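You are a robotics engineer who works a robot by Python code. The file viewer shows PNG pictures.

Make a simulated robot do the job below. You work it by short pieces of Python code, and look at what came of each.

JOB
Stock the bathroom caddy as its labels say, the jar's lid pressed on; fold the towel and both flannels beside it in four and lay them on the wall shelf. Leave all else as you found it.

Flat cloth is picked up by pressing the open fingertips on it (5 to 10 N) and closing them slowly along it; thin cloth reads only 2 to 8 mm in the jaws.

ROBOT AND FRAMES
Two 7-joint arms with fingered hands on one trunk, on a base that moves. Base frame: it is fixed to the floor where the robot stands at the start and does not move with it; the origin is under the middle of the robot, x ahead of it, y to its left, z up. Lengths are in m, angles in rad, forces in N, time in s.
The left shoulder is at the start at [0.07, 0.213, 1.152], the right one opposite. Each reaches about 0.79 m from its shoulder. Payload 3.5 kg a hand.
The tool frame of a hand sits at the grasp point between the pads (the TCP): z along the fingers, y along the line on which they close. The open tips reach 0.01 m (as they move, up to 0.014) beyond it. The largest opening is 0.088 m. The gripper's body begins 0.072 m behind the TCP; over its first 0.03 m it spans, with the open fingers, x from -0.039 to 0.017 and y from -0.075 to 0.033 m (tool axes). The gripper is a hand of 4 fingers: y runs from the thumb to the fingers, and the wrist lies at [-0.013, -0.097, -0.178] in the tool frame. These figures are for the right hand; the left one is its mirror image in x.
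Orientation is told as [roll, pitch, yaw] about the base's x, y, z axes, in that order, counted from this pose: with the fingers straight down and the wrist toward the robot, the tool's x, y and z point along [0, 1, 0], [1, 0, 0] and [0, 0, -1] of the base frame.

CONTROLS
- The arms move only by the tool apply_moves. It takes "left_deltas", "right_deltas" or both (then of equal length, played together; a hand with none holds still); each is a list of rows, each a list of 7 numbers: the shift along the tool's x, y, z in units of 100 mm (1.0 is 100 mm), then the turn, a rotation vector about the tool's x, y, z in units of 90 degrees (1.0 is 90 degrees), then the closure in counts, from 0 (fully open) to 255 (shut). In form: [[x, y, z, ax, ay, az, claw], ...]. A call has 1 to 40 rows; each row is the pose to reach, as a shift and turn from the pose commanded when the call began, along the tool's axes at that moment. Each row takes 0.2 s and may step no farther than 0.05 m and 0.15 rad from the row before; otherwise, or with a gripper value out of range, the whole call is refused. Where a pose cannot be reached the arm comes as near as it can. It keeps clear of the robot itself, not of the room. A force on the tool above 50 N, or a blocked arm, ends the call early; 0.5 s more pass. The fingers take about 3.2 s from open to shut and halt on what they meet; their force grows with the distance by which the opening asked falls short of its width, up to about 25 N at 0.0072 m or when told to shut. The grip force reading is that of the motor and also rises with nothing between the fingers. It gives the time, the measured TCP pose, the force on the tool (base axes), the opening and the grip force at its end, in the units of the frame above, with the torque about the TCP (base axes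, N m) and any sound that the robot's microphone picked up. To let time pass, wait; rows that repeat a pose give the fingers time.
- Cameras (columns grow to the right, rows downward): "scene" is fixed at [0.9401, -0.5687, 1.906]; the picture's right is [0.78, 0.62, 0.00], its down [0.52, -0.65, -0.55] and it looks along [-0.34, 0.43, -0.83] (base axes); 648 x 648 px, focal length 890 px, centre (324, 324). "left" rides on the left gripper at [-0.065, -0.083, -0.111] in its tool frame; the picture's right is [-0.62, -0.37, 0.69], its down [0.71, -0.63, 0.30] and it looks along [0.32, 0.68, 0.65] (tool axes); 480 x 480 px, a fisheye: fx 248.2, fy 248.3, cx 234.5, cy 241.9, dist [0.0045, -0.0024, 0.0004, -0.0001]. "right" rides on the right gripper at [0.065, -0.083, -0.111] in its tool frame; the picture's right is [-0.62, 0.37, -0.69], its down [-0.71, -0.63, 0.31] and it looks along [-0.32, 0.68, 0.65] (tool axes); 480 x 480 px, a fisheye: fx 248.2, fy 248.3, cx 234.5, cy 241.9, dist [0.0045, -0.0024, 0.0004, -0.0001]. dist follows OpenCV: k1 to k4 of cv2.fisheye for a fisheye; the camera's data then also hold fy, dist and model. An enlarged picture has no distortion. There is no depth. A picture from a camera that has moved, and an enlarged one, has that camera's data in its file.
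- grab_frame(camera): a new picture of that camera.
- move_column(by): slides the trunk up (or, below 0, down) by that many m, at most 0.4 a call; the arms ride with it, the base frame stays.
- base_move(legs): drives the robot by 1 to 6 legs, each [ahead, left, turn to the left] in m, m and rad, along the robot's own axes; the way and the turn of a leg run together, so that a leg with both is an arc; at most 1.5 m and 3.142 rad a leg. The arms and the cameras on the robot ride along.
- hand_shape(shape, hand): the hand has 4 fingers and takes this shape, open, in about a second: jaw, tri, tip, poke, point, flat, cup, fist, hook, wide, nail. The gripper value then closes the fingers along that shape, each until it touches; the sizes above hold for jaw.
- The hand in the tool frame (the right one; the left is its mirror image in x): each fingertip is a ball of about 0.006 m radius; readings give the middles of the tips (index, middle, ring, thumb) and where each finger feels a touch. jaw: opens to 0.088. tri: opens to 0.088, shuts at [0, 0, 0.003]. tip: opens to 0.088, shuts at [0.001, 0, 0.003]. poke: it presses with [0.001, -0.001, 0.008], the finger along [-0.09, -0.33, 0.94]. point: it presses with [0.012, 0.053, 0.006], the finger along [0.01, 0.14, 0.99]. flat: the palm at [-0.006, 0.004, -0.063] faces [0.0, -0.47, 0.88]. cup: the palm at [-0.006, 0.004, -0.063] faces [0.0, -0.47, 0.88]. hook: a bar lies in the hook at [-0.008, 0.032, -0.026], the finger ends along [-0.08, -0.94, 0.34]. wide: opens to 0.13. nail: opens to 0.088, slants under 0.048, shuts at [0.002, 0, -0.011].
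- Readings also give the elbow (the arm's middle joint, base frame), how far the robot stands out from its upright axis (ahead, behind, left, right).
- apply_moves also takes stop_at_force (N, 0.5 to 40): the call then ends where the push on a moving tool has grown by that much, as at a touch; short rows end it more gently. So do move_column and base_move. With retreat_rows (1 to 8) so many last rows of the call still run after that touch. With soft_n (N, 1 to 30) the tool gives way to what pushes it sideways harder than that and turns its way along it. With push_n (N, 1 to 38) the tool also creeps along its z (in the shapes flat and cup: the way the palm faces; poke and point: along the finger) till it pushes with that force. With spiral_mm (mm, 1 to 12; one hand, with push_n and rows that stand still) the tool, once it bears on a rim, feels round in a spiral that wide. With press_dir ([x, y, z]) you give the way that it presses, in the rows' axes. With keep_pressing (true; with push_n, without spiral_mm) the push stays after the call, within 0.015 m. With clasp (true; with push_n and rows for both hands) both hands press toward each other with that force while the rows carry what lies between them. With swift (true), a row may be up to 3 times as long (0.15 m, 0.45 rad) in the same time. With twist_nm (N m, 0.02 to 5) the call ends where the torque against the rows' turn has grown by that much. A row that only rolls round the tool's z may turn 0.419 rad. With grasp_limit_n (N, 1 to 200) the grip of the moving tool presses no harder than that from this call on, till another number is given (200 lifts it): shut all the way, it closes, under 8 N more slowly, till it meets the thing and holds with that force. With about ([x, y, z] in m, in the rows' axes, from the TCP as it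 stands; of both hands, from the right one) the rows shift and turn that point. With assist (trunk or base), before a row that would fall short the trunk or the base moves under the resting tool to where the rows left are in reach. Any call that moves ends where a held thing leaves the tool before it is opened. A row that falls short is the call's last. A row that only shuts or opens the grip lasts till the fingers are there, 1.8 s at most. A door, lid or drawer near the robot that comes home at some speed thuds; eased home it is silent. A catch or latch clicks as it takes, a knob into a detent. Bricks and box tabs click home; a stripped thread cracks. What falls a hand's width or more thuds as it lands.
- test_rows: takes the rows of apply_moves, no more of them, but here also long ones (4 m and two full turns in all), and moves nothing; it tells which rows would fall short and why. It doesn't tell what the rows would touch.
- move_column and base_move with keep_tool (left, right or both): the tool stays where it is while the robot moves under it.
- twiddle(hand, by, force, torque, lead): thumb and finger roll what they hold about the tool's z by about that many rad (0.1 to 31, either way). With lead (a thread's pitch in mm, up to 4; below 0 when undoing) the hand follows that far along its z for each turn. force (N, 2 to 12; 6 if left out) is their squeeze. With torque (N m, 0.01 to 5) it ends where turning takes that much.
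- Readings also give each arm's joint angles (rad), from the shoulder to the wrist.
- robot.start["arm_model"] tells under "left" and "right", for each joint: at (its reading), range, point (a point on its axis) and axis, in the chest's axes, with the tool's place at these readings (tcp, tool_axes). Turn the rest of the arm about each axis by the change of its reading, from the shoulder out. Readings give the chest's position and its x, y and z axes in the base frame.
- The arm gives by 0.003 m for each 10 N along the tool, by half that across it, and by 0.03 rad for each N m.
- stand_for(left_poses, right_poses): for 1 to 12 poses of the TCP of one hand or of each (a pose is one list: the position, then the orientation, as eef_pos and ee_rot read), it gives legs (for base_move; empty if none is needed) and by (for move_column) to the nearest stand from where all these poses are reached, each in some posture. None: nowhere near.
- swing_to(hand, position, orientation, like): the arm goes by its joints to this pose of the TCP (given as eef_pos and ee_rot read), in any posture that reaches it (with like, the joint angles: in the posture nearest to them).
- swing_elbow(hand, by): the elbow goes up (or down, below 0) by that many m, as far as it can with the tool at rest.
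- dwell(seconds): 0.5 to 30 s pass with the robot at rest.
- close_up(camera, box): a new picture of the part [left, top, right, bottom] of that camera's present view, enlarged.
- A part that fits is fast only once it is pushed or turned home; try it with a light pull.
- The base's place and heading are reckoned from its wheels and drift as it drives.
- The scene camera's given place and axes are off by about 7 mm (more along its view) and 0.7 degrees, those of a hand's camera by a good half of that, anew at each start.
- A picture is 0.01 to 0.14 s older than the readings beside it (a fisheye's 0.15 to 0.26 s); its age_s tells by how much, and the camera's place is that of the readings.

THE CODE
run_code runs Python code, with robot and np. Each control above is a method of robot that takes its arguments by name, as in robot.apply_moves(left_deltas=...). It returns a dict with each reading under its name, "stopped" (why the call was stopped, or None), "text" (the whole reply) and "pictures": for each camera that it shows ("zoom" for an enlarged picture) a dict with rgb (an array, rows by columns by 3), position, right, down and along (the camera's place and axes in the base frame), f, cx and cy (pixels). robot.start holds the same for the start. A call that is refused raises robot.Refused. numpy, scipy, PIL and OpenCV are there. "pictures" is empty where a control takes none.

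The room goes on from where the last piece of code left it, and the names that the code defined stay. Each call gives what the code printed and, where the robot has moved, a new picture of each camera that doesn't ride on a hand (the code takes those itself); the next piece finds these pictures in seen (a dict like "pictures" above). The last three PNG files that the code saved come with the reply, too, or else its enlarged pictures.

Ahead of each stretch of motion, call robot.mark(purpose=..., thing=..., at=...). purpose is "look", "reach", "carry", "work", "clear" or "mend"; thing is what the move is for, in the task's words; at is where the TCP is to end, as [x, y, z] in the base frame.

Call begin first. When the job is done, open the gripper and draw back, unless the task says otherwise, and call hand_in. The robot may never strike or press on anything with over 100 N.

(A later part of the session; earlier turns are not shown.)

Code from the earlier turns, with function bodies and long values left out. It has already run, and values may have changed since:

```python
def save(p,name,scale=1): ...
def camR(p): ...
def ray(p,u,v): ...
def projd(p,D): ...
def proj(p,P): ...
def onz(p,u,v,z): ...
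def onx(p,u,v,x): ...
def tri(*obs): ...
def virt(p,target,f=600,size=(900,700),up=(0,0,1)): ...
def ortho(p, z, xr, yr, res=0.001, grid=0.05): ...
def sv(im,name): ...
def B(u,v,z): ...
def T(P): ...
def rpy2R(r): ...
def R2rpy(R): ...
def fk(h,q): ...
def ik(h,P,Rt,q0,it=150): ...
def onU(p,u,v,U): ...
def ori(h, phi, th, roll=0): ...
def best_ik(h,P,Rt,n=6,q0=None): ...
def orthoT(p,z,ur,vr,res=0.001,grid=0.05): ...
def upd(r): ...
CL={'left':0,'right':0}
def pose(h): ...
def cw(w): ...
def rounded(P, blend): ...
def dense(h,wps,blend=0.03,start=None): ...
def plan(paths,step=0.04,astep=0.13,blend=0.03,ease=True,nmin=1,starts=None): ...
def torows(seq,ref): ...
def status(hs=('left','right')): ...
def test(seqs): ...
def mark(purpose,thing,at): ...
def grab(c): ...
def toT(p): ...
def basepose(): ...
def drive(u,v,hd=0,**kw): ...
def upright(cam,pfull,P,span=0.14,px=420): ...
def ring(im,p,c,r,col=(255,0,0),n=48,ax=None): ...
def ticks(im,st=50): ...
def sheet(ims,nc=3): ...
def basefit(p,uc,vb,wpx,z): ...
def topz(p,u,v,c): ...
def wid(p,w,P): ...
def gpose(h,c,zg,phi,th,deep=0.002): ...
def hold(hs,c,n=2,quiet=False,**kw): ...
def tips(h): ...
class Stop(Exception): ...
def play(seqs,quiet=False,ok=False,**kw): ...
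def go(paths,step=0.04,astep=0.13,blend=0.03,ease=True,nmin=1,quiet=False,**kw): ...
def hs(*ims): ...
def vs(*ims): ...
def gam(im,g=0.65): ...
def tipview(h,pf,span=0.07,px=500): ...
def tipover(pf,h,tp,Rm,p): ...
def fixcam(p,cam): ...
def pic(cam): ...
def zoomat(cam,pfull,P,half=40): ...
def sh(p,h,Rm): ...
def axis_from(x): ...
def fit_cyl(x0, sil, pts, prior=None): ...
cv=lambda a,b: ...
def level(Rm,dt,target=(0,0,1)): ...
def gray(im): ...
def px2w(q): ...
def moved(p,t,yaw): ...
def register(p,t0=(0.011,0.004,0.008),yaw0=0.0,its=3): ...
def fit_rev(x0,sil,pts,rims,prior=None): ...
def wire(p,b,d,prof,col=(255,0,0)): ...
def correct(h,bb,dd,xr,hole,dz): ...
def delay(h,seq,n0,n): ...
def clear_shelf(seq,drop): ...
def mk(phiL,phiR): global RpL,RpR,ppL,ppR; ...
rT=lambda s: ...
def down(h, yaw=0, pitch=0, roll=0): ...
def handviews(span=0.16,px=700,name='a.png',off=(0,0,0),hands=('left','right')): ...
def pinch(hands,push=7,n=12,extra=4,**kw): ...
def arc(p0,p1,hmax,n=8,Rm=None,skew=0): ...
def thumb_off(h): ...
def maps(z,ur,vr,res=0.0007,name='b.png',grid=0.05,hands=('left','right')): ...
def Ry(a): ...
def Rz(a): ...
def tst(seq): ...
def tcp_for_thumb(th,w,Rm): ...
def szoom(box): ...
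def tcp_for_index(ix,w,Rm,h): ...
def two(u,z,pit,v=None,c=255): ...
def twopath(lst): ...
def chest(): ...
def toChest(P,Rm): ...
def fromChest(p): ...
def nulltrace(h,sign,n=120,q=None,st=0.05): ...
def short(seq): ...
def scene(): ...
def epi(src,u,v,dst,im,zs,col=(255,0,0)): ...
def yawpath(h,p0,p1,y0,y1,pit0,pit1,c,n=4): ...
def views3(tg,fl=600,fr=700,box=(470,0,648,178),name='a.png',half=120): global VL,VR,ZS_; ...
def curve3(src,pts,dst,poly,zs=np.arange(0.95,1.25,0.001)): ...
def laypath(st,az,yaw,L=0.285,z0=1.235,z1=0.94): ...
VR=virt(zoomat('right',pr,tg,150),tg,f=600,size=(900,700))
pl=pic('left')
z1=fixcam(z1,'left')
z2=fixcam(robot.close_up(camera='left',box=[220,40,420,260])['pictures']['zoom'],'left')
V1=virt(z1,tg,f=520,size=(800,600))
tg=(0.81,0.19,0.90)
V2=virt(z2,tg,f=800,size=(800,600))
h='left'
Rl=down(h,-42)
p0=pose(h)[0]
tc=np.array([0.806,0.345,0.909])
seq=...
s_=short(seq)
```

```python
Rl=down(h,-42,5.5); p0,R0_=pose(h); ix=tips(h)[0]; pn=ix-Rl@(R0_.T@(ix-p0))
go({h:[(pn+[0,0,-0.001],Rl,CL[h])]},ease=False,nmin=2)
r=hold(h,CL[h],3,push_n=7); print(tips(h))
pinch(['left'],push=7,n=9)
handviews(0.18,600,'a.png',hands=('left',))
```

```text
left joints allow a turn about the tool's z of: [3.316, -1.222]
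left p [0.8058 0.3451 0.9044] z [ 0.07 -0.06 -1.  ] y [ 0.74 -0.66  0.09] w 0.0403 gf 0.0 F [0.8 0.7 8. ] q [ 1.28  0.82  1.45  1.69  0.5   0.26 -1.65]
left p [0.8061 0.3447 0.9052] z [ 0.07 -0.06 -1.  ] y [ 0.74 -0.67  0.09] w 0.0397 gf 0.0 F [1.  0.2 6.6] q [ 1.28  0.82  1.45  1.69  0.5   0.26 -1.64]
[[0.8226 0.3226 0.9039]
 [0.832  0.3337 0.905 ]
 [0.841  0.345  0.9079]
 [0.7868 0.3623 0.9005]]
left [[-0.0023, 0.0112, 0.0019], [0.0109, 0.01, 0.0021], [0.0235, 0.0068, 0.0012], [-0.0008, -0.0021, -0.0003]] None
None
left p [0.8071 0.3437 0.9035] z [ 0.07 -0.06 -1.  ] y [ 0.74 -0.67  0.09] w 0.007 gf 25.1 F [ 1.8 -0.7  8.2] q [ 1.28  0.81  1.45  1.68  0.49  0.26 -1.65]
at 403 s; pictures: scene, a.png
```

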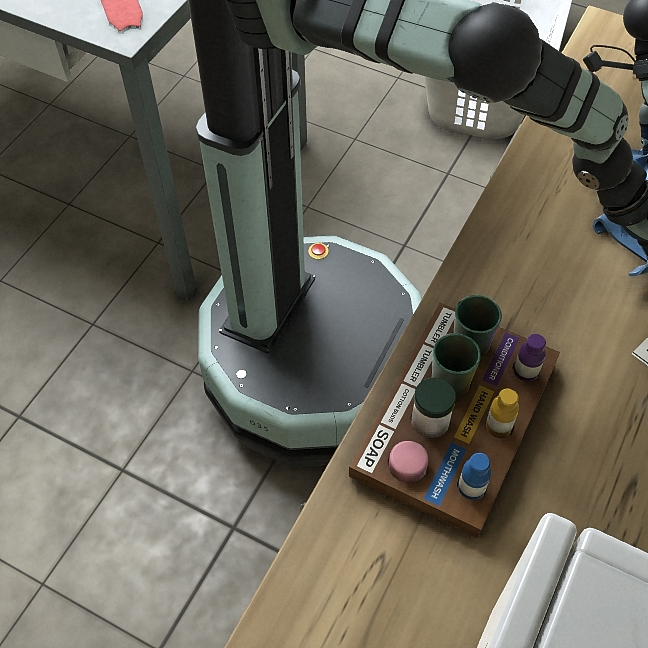

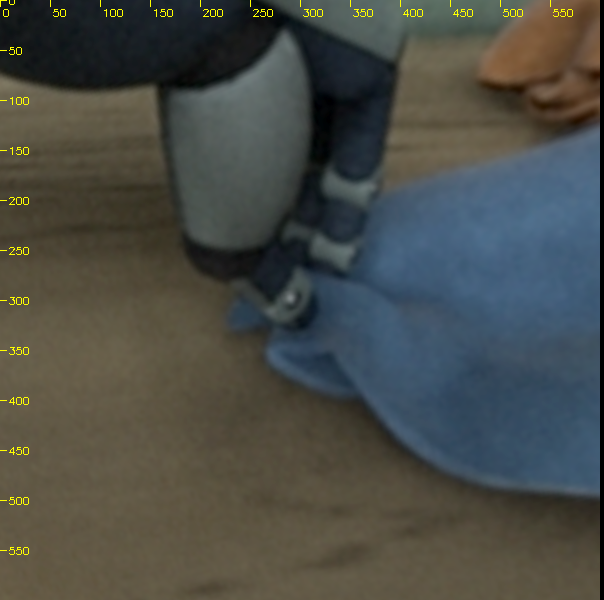

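```python
pL,pR=pose('left')[0],pose('right')[0]
paths={'left':[(pL+[0,0,0.04],None,255),((0.785,0.348,1.03),down('left',-52),255),((0.72,0.355,1.11),down('left',-60),255)],
       'right':[(pR+[-0.005,0,0.015],None,255),((0.81,0.10,1.03),down('right',25),255),((0.72,0.105,1.11),down('right',40),255)]}
seq=plan(paths,step=0.022); s_=short(seq); print(s_, [round(float(np.linalg.norm(a[0]-b[0])),3) for a,b in zip(seq['left'],seq['right'])])
mark('work','blue flannel',(0.72,0.105,1.11))
if s_=='OK':
    play(seq)
    views3((0.72,0.23,1.02),fl=450,fr=450,box=(448,20,648,240),half=150)
```

```text
OK [0.255, 0.252, 0.25, 0.25, 0.249, 0.248, 0.248, 0.248, 0.249, 0.249, 0.25, 0.25, 0.25]
left joints allow a turn about the tool's z of: [2.443, -3.142]|right joints allow a turn about the tool's z of: [2.443, -2.793]
left p [0.7198 0.3565 1.1063] z [-0.01 -0.   -1.  ] y [ 0.5  -0.87 -0.  ] w 0.0064 gf 25.1 F [ 0.7 -0.1 -0.1] q [ 1.78  0.99  1.62  2.07  1.06 -0.16 -1.42]
right p [0.7215 0.1058 1.1102] z [-0.01  0.   -1.  ] y [ 0.77  0.64 -0.  ] w 0.0019 gf 24.6 F [ 0.6 -0.   0.3] q [ 2.51  0.63  0.66  2.2   0.45 -0.   -0.79]
at 408 s; pictures: scene, a.png, b.png
```

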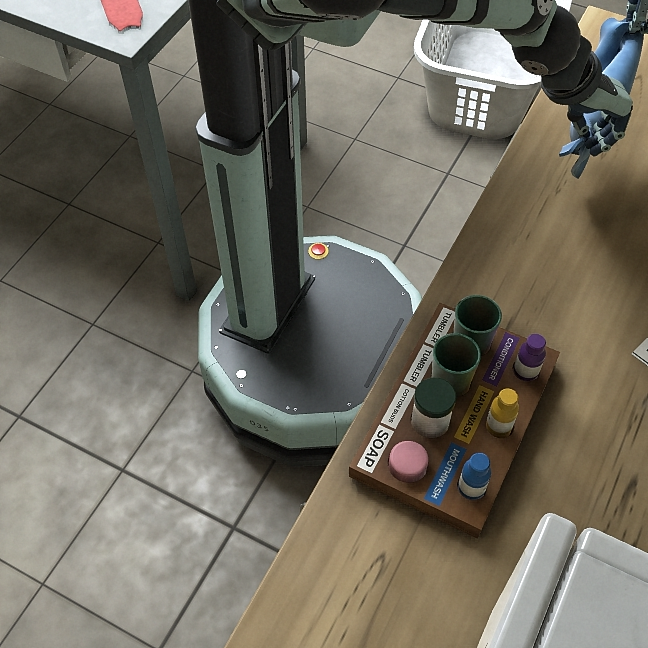

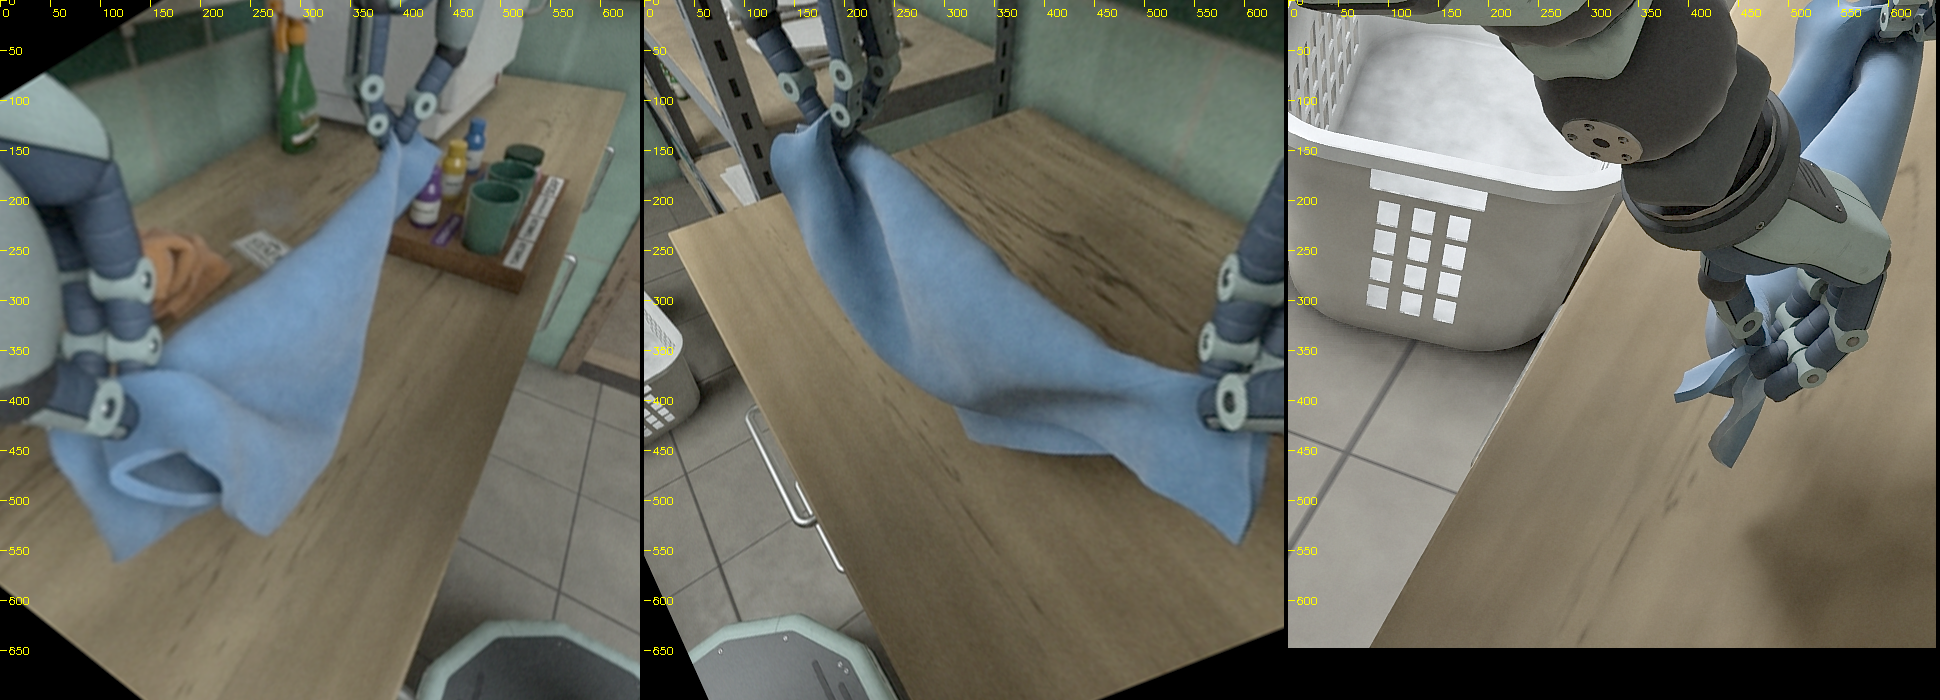

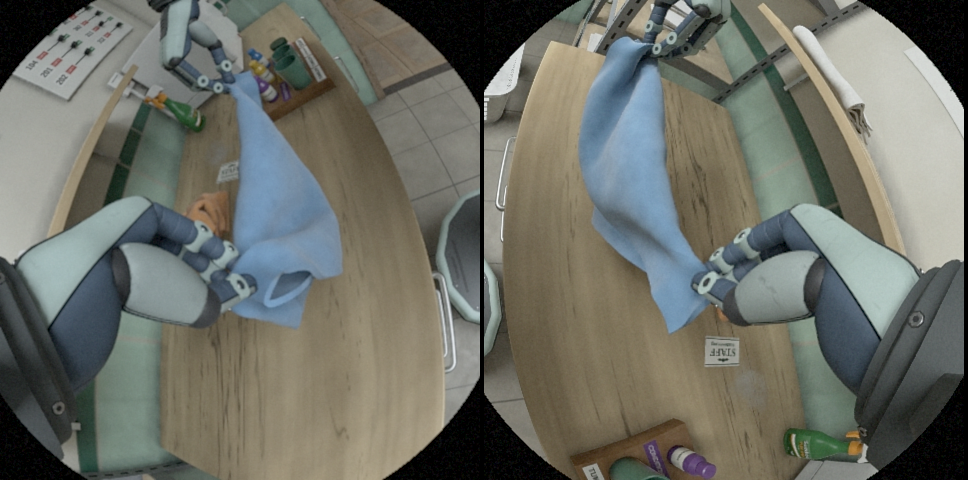

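```python
z1=fixcam(robot.close_up(camera='left',box=[200,190,360,350])['pictures']['zoom'],'left')
z2=fixcam(robot.close_up(camera='right',box=[60,0,220,160])['pictures']['zoom'],'right')
z3=fixcam(robot.close_up(camera='right',box=[70,140,250,340])['pictures']['zoom'],'right')
sv(hs(gam(z1['rgb'],0.8),gam(z2['rgb'],0.8),gam(z3['rgb'],0.8)),'a.png')
sv(hs(gam(szoom([570,0,648,100])['rgb'],0.6),gam(szoom([540,100,648,200])['rgb'],0.6)),'b.png')
status()
```

```text
left p [0.7198 0.3565 1.1063] z [-0.01 -0.   -1.  ] y [ 0.5  -0.87 -0.  ] w 0.0064 gf 25.1 F [ 0.7 -0.1 -0.1] q [ 1.78  0.99  1.62  2.07  1.06 -0.16 -1.42]
right p [0.7215 0.1058 1.1102] z [-0.01  0.   -1.  ] y [ 0.77  0.64 -0.  ] w 0.0019 gf 24.6 F [ 0.6 -0.   0.3] q [ 2.51  0.63  0.66  2.2   0.45 -0.   -0.79]
at 408 s; pictures: a.png, b.png
```

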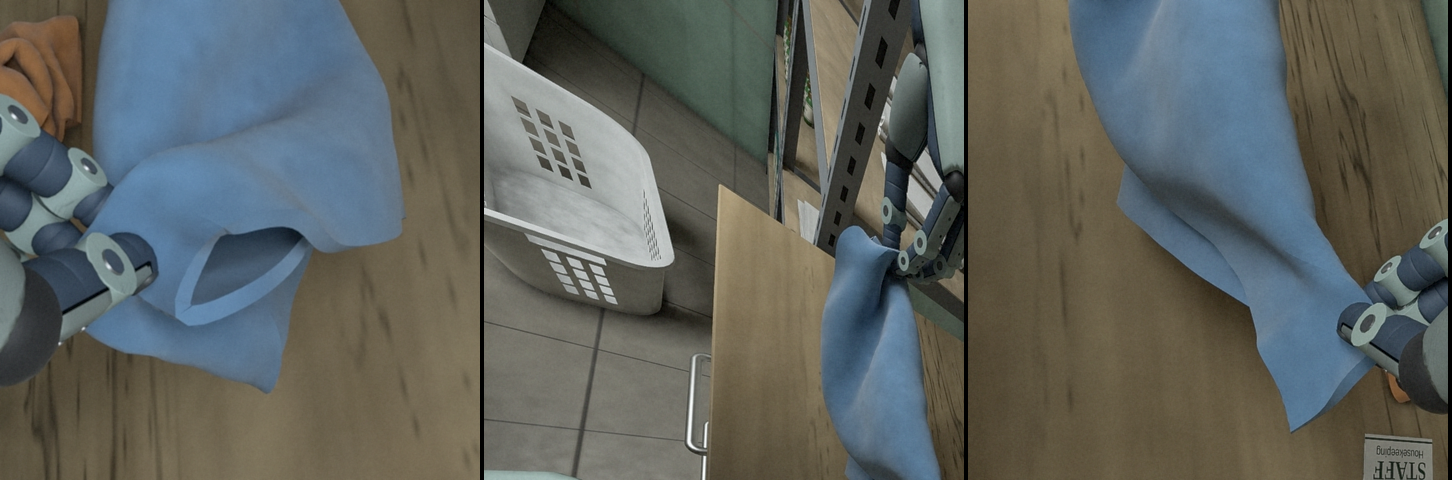

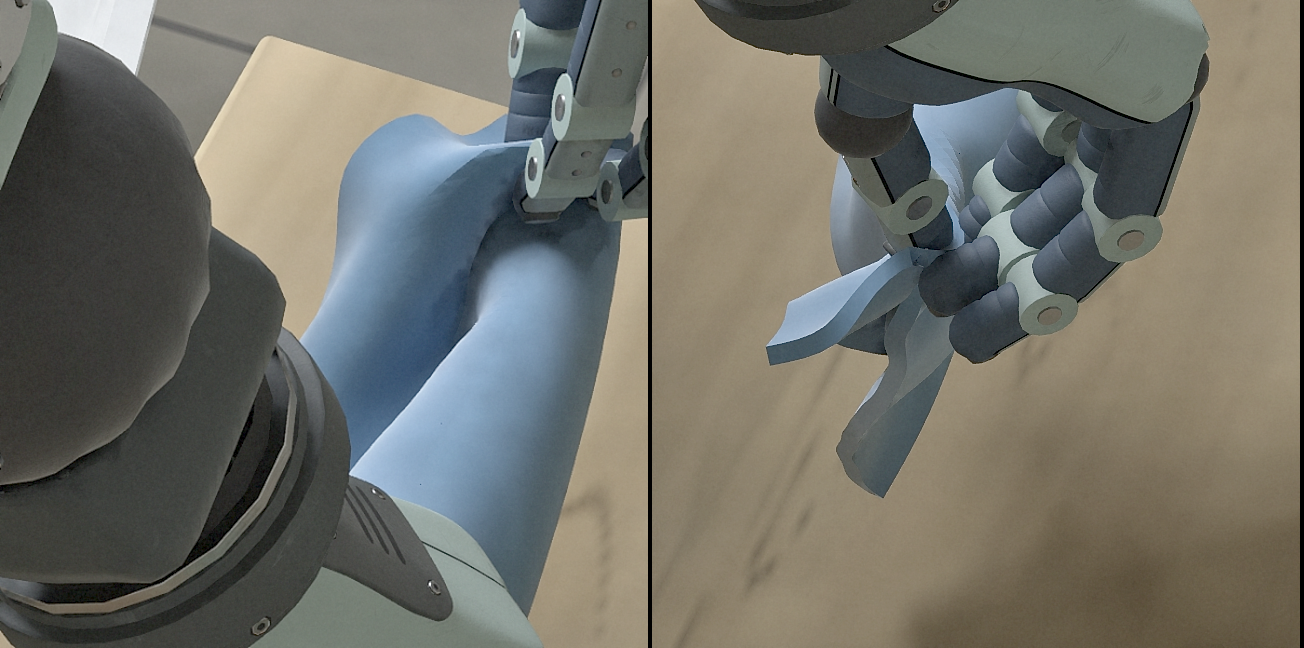

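```python
zs2=szoom([540,100,648,200])
print('D',tri((zs2,233,497),(z3,150,200)), tri((zs2,233,497),(z1,272,392)), tri((z3,150,200),(z1,272,392)))
print('tiny tip', tri((z1,403,218),(z3,150,200)), tri((z1,403,218),(zs2,233,497)))
print('A tip', tri((zs2,117,355),(z3,324,432)))
zs1=szoom([570,0,648,100])
print('near fold end',tri((z1,398,236),(zs1,400,118)), tri((z1,180,322),(zs1,400,118)))
i1=gam(z1['rgb'],0.8).copy(); i3=gam(z3['rgb'],0.8).copy()
epi(zs2,233,497,z1,i1,np.arange(0.9,1.1,0.02)); epi(zs2,233,497,z3,i3,np.arange(0.9,1.1,0.02)); epi(z1,403,218,z3,i3,np.arange(0.9,1.1,0.02),(0,255,0));epi(z1,272,392,z3,i3,np.arange(0.9,1.1,0.02),(255,255,0))
sv(hs(i1,i3),'a.png')
```

```text
D (array([0.7184, 0.2261, 0.9218]), [0.0003, 0.0003]) (array([0.7583, 0.338 , 0.8611]), [0.06, 0.06]) (array([0.8335, 0.3335, 0.7314]), [0.054, 0.054])
tiny tip (array([0.747 , 0.2679, 0.8192]), [0.0052, 0.0052]) (array([0.72  , 0.283 , 0.8678]), [0.0071, 0.0071])
A tip (array([0.7   , 0.084 , 1.0918]), [0.0014, 0.0014])
near fold end (array([0.6679, 0.3626, 1.0933]), [0.0063, 0.0063]) (array([0.686 , 0.3674, 1.1041]), [0.0153, 0.0153])
at 408 s; pictures: a.png
```

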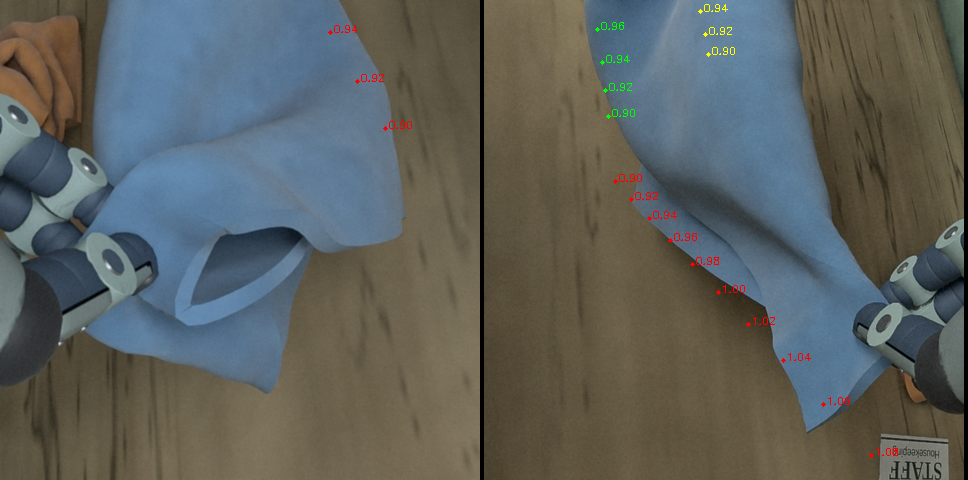

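```python
def pairs(lst,vl=0.365,vr=0.112,yl=-60,yr=42):
    return {'left':[((u,vl,z),down('left',yl),255) for u,z in lst],'right':[((u,vr,z),down('right',yr),255) for u,z in lst]}
paths=pairs([(0.80,1.105),(0.83,1.088),(0.815,1.068),(0.765,1.025),(0.705,0.97),(0.662,0.925)])
seq=plan(paths,step=0.018,blend=0.015); s_=short(seq); print(s_,len(seq['left']))
mark('work','blue flannel',(0.662,0.112,0.925))
if s_=='OK':
    play(seq)
    views3((0.73,0.23,0.90),fl=450,fr=450,box=(448,60,648,280),half=150)
```

```text
OK 22
left joints allow a turn about the tool's z of: [2.269, -0.698]|right joints allow a turn about the tool's z of: [0.349, -2.618]
left p [0.6623 0.3652 0.9252] z [ 0.  0. -1.] y [ 0.5  -0.87 -0.  ] w 0.0064 gf 25.1 F [1.  0.1 0.2] q [ 1.34  1.1   1.39  2.17  0.63  0.24 -1.76]
right p [0.6629 0.1126 0.925 ] z [ 0.  0. -1.] y [0.74 0.67 0.  ] w 0.0019 gf 25.3 F [ 0.7 -0.7  0.2] q [ 1.94  0.59  0.52  2.26  0.1   0.57 -1.16]
at 413 s; pictures: scene, a.png, b.png
```

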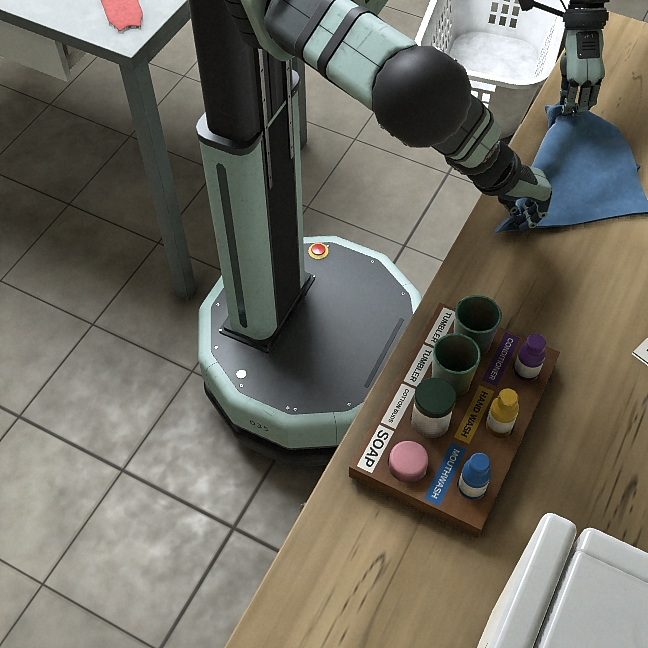

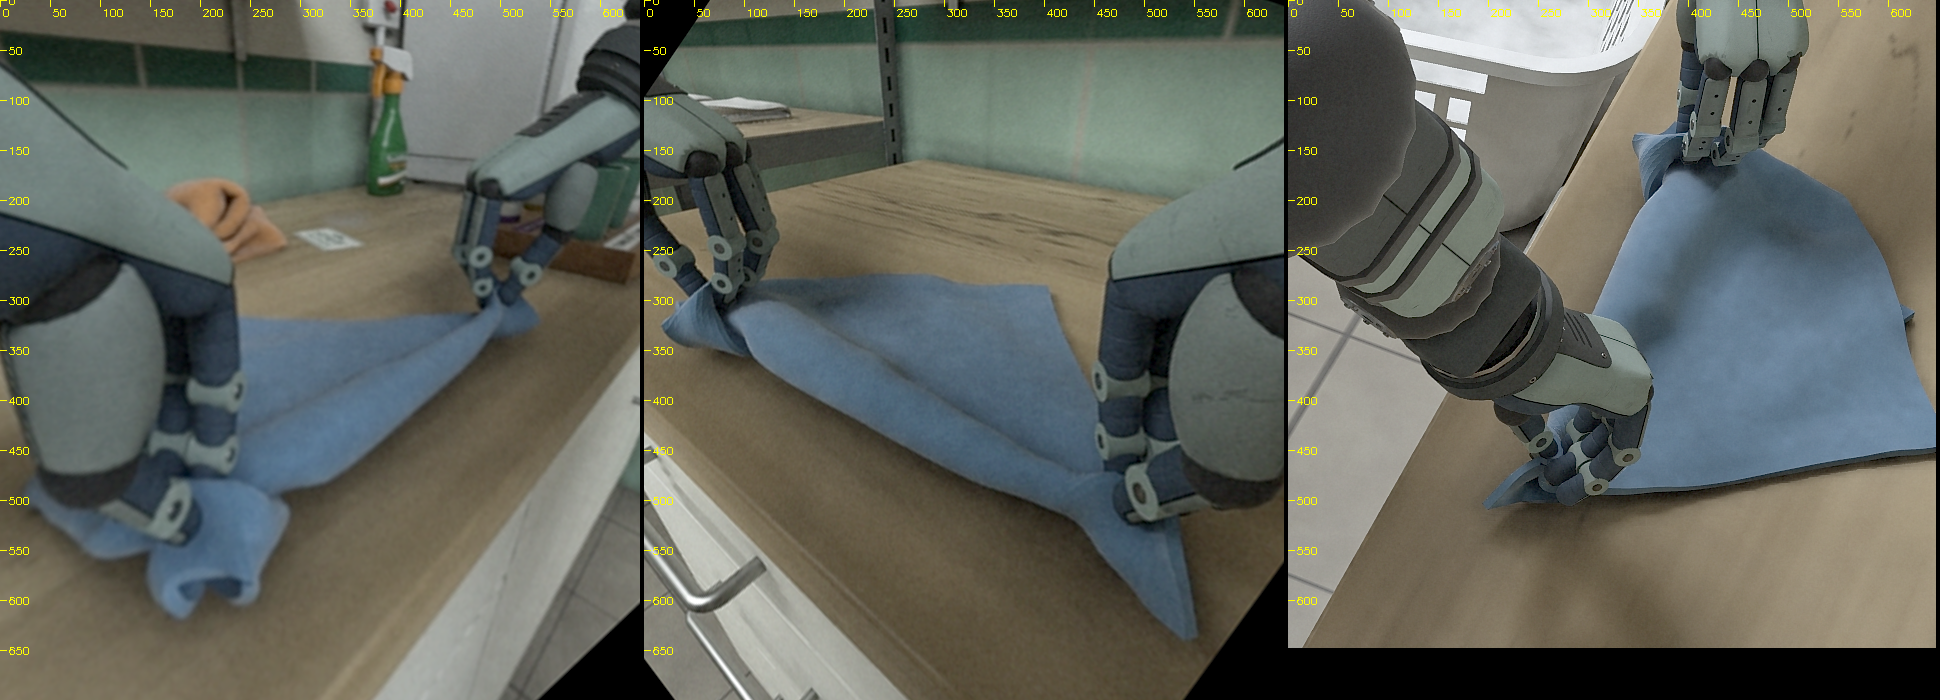

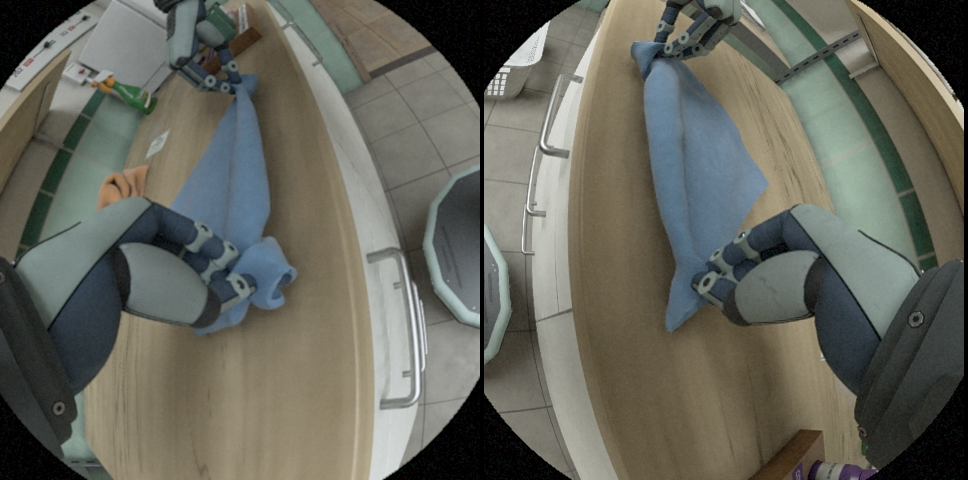

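```python
zb=szoom([488,90,648,250]); pr=pic('right')
zr=zoomat('right',pr,(0.80,0.23,0.895),70)
sv(hs(gam(ortho(zb,0.895,(0.60,0.90),(0.05,0.42),0.0005,0.05),0.6),gam(ortho(zr,0.895,(0.60,0.90),(0.05,0.42),0.0005,0.05),0.6)),'a.png')
print(onz(VR,1050-644,287,0.894))
```

```text
[0.8443 0.2341 0.894 ]
at 413 s; pictures: a.png
```

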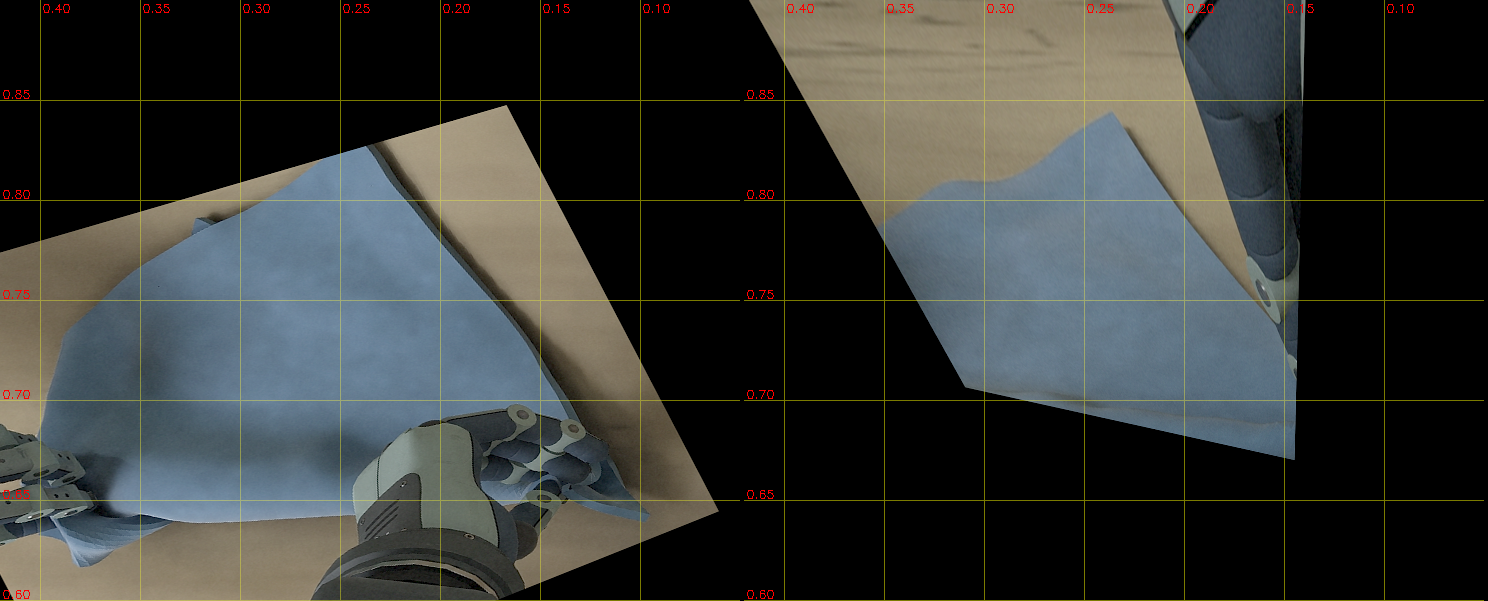

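```python
h='left'; p0,R0_=pose(h); Rl=down(h,-51); tc=np.array([0.800,0.248,0.909])
rows=[(p0+[0,0,0.001*i],R0_,c) for i,c in enumerate(np.linspace(255,cw(0.03),6)[1:])]
rest=plan({h:[(p0+[0.005,0,0.04],R0_,cw(0.04)),((0.77,0.28,0.965),Rl,cw(0.04)),(tc+[0,0,0.03],Rl,cw(0.04))]},starts={h:rows[-1]},step=0.025)[h]
seq={h:rows+rest}; s_=short(seq); print(s_)
mark('reach','blue flannel',tc)
if s_=='OK':
    play(seq)
    pl=pic('left'); zl=zoomat('left',pl,(0.81,0.245,0.895),90); zb=szoom([488,90,648,250])
    sv(hs(gam(ortho(zl,0.894,(0.72,0.88),(0.17,0.35),0.0003,0.02),0.6),gam(zb['rgb'],0.6)),'a.png'); print(tips(h))
```

```text
OK
left joints allow a turn about the tool's z of: [1.745, -1.92]
left p [0.8009 0.2478 0.9388] z [-0.  0. -1.] y [ 0.63 -0.78 -0.  ] w 0.0397 gf 0.0 F [ 0.7 -0.   0.1] q [ 1.42  0.53  1.46  1.6   0.73  0.22 -1.51]
[[0.8126 0.2248 0.9361]
 [0.8248 0.2338 0.9359]
 [0.8353 0.2423 0.9387]
 [0.7836 0.2688 0.9367]]
at 418 s; pictures: scene, a.png
```

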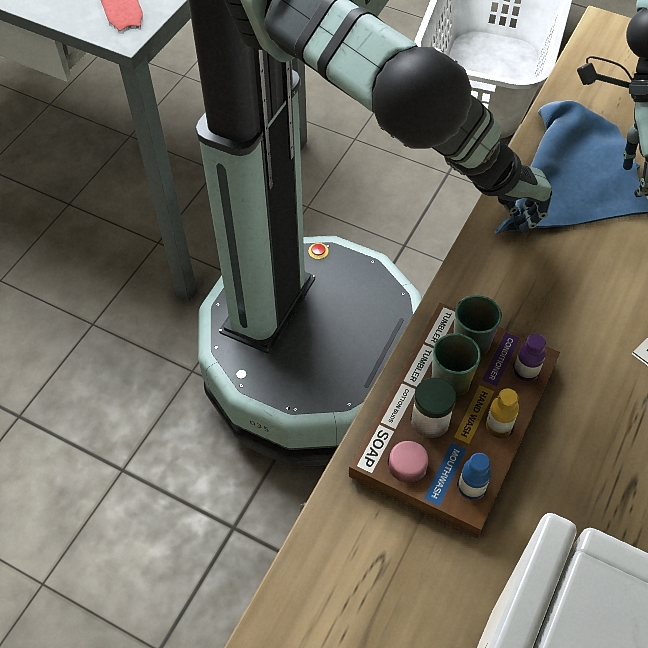

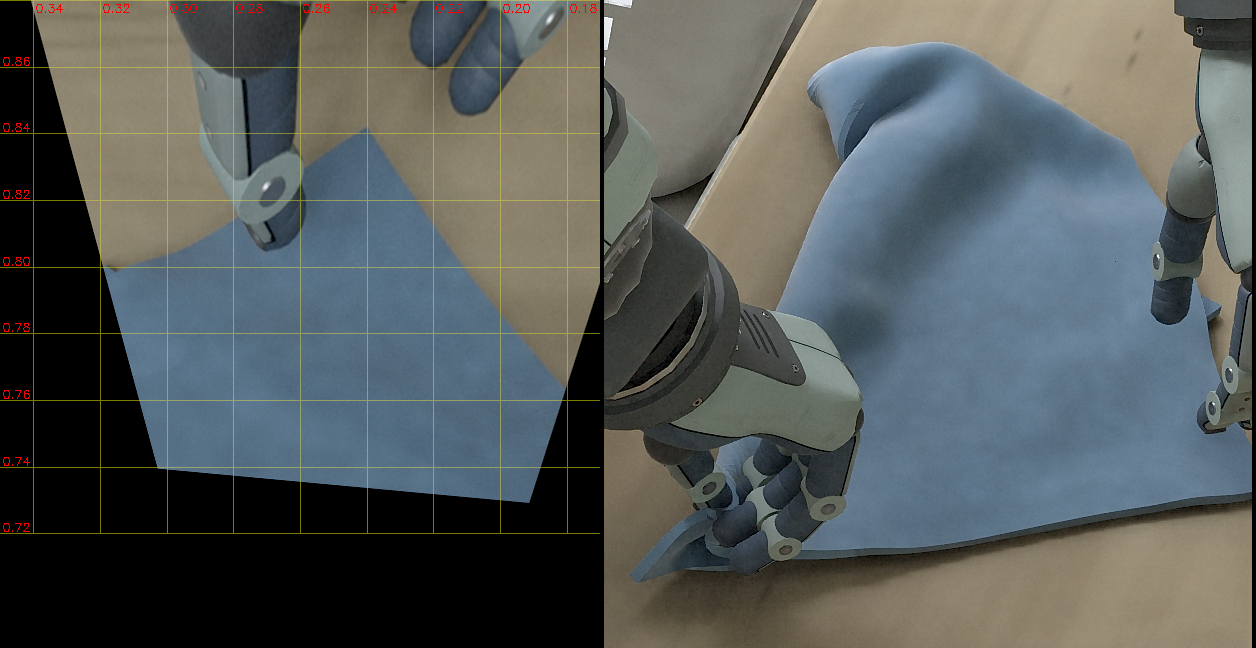

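```python
tc=np.array([0.7995,0.2525,0.908])
go({h:[(tc,Rl,CL[h])]},step=0.015)
r=hold(h,CL[h],6,push_n=7); print(tips(h))
pinch(['left'],push=7,n=9)
handviews(0.18,600,'a.png',hands=('left',))
```

```text
left joints allow a turn about the tool's z of: [1.745, -1.92]
left p [0.7988 0.2532 0.9081] z [ 0. -0. -1.] y [ 0.63 -0.77  0.  ] w 0.0397 gf 0.0 F [ 1.  -0.1  0.2] q [ 1.34  0.54  1.45  1.57  0.66  0.24 -1.58]
left p [0.7991 0.2525 0.9015] z [ 0. -0. -1.] y [ 0.63 -0.77  0.  ] w 0.0406 gf 0.0 F [0.2 1.  7.1] q [ 1.33  0.52  1.44  1.55  0.64  0.24 -1.59]
[[0.811  0.2296 0.8989]
 [0.8231 0.2387 0.8988]
 [0.8335 0.2473 0.9015]
 [0.7815 0.2733 0.8992]]
left [[-0.0093, 0.0078, 0.0028], [0.0099, 0.0081, 0.0023], [0.0236, 0.0044, 0.0001], [-0.0013, -0.001, -0.0001]] None
None
left p [0.8005 0.2518 0.9001] z [ 0.01 -0.01 -1.  ] y [ 0.63 -0.77  0.01] w 0.0045 gf 25.3 F [ 1.1 -0.   6.6] q [ 1.32  0.52  1.44  1.54  0.63  0.24 -1.6 ]
at 426 s; pictures: scene, a.png
```

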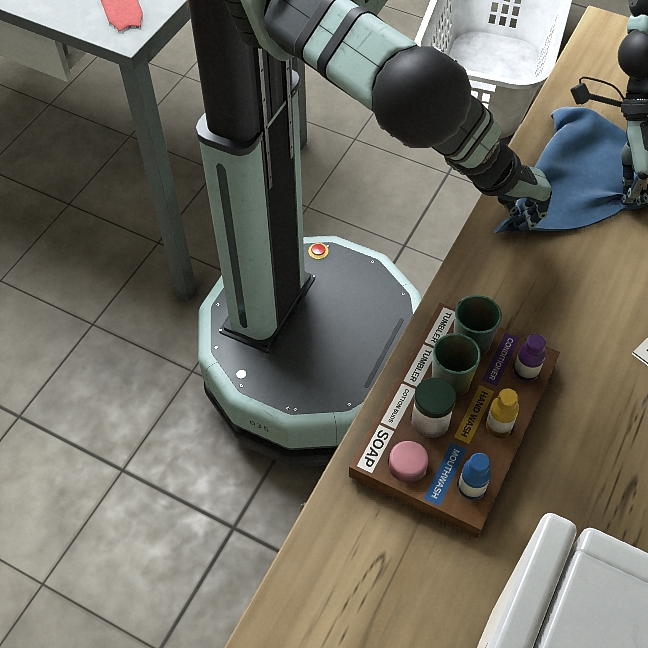

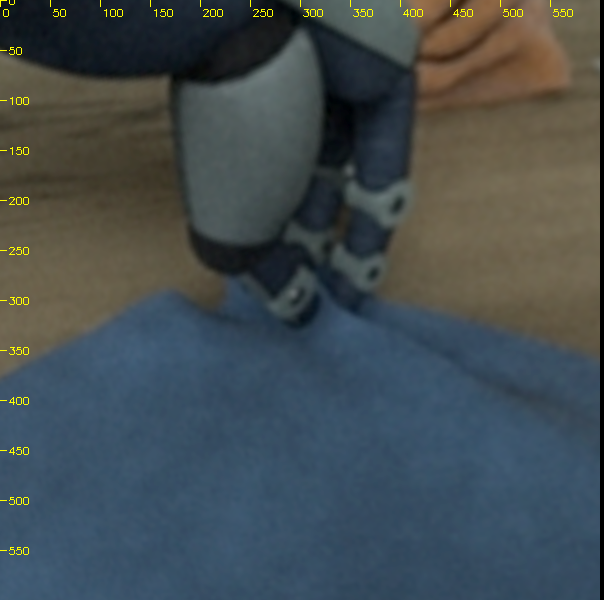

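```python
pL,pR=pose('left')[0],pose('right')[0]
def edgepath(m0,m1,a0,a1,half,n=5,zf=None):
    L=[];R_=[]
    for f in np.linspace(0,1,n+1)[1:]:
        m=m0+(m1-m0)*np.array([f,f,f if zf is None else zf(f)]); a=np.radians(a0+(a1-a0)*f); d=np.array([np.cos(a),np.sin(a),0])*half
        L.append(m+d); R_.append(m-d)
    return L,R_
m0=(pL+pR)/2; a0=np.degrees(np.arctan2(pL[1]-pR[1],pL[0]-pR[0])); print(a0,np.linalg.norm(pL-pR))
L,R_=edgepath(m0,np.array([0.76,0.235,1.17]),a0,90,0.096)
paths={'left':[(p,down('left',-51+(46)*(i+1)/5),255) for i,p in enumerate(L)],'right':[(p,down('right',42+33*(i+1)/5),255) for i,p in enumerate(R_)]}
seq=plan(paths,step=0.022); s_=short(seq); print(s_, [round(float(np.linalg.norm(a[0]-b[0])),3) for a,b in zip(seq['left'],seq['right'])])
mark('work','blue flannel',R_[-1])
if s_=='OK':
    play(seq)
    views3((0.75,0.235,1.05),fl=450,fr=450,box=(448,0,648,220),half=150)
```

```text
45.40957083721784 0.1980705682326378
OK [0.196, 0.192, 0.189, 0.188, 0.188, 0.188, 0.189, 0.189, 0.189, 0.19, 0.19, 0.191, 0.191, 0.192, 0.192]
left joints allow a turn about the tool's z of: [3.665, -1.396]|right joints allow a turn about the tool's z of: [2.443, -2.793]
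left p [0.7596 0.3299 1.1674] z [-0.    0.01 -1.  ] y [ 1.   -0.09 -0.  ] w 0.0019 gf 24.6 F [ 0.6  0.2 -0.4] q [ 2.24  0.57  1.31  2.05  1.3   0.09 -0.18]
right p [0.7608 0.1397 1.1692] z [-0.01 -0.   -1.  ] y [ 0.26  0.97 -0.  ] w 0.0016 gf 25.1 F [ 0.4 -0.4  0. ] q [ 2.44  0.51  0.7   1.78  0.26 -0.62 -1.28]
at 432 s; pictures: scene, a.png, b.png
```

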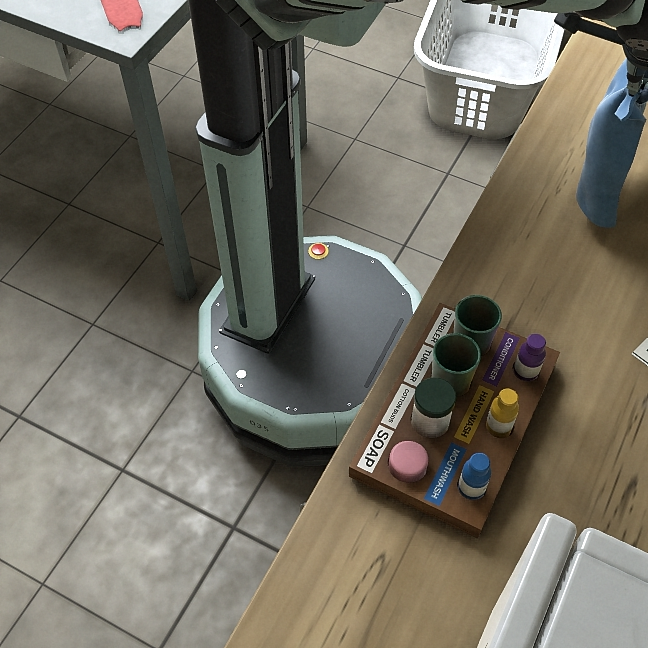

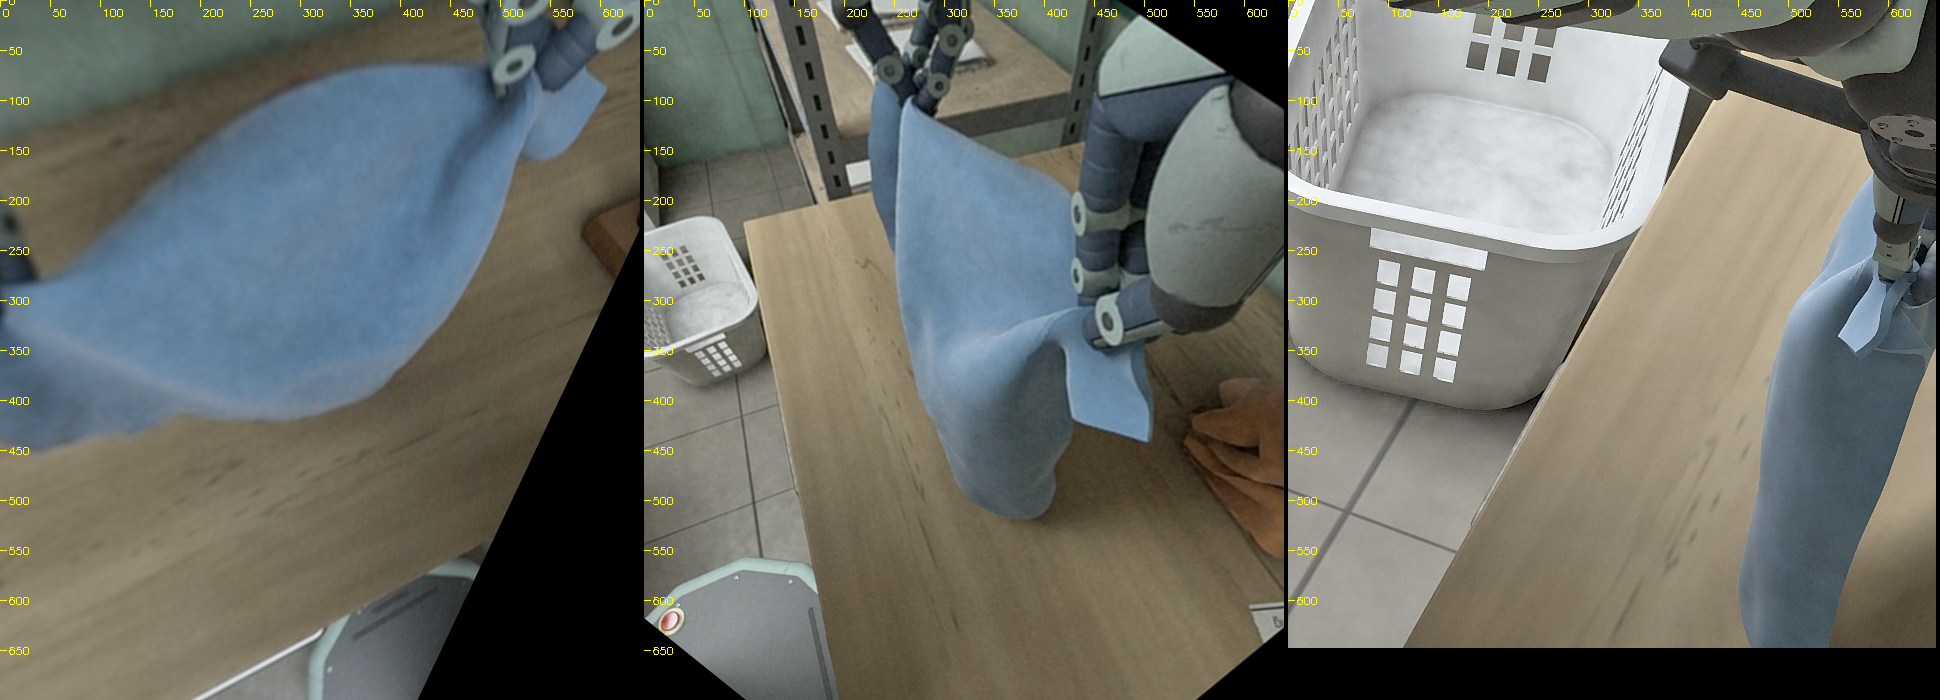

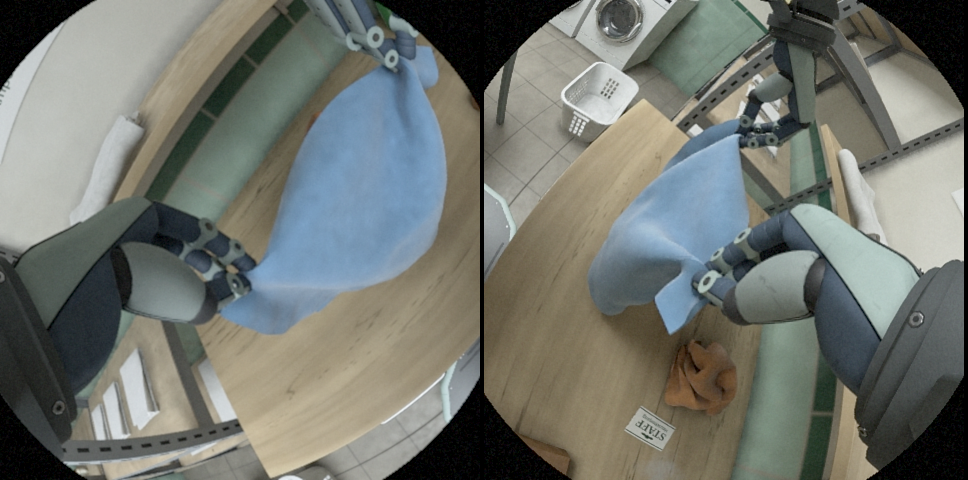

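```python
def hpose(u,vm,z,half,pit=0,yl=-5,yr=60,c=255):
    return {'left':((u,vm+half,z),Ry(pit)@down('left',yl),c),'right':((u,vm-half,z),Ry(pit)@down('right',yr),c)}
mark('work','blue flannel',(0.76,0.128,1.17))
seq=plan(twopath([hpose(0.76,0.235,1.17,0.1065,20,-5,62)]),step=0.004,astep=0.07); s_=short(seq); print(s_)
if s_=='OK':
    play(seq,stop_at_force=2.5)
    views3((0.75,0.235,1.05),fl=450,fr=450,box=(448,40,648,260),half=150)
```

```text
OK
STOPPED stopped in row 8 (right hand): the force on the tool changed by as much as was asked; the commanded pose now lies on the row's line, as far along as the tool got
left joints allow a turn about the tool's z of: [3.316, -3.665]|right joints allow a turn about the tool's z of: [2.793, -2.269]|stopped in row 8 (right hand): the force on the tool changed by as much as was asked; the commanded pose now lies on the row's line, as far along as the tool got
left p [0.7597 0.3415 1.1699] z [ 0.34 -0.   -0.94] y [ 0.94 -0.09  0.34] w 0.0006 gf 24.9 F [ 1.4 -1.2  0. ] q [2.35 0.58 1.14 2.34 1.23 0.52 0.06]
right p [0.7608 0.1294 1.1708] z [ 0.34  0.   -0.94] y [0.43 0.89 0.16] w 0.001 gf 25.1 F [ 0.   1.6 -0.6] q [ 2.58  0.63  0.65  2.14  0.26 -0.03 -1.27]
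at 436 s; pictures: scene, a.png, b.png
```

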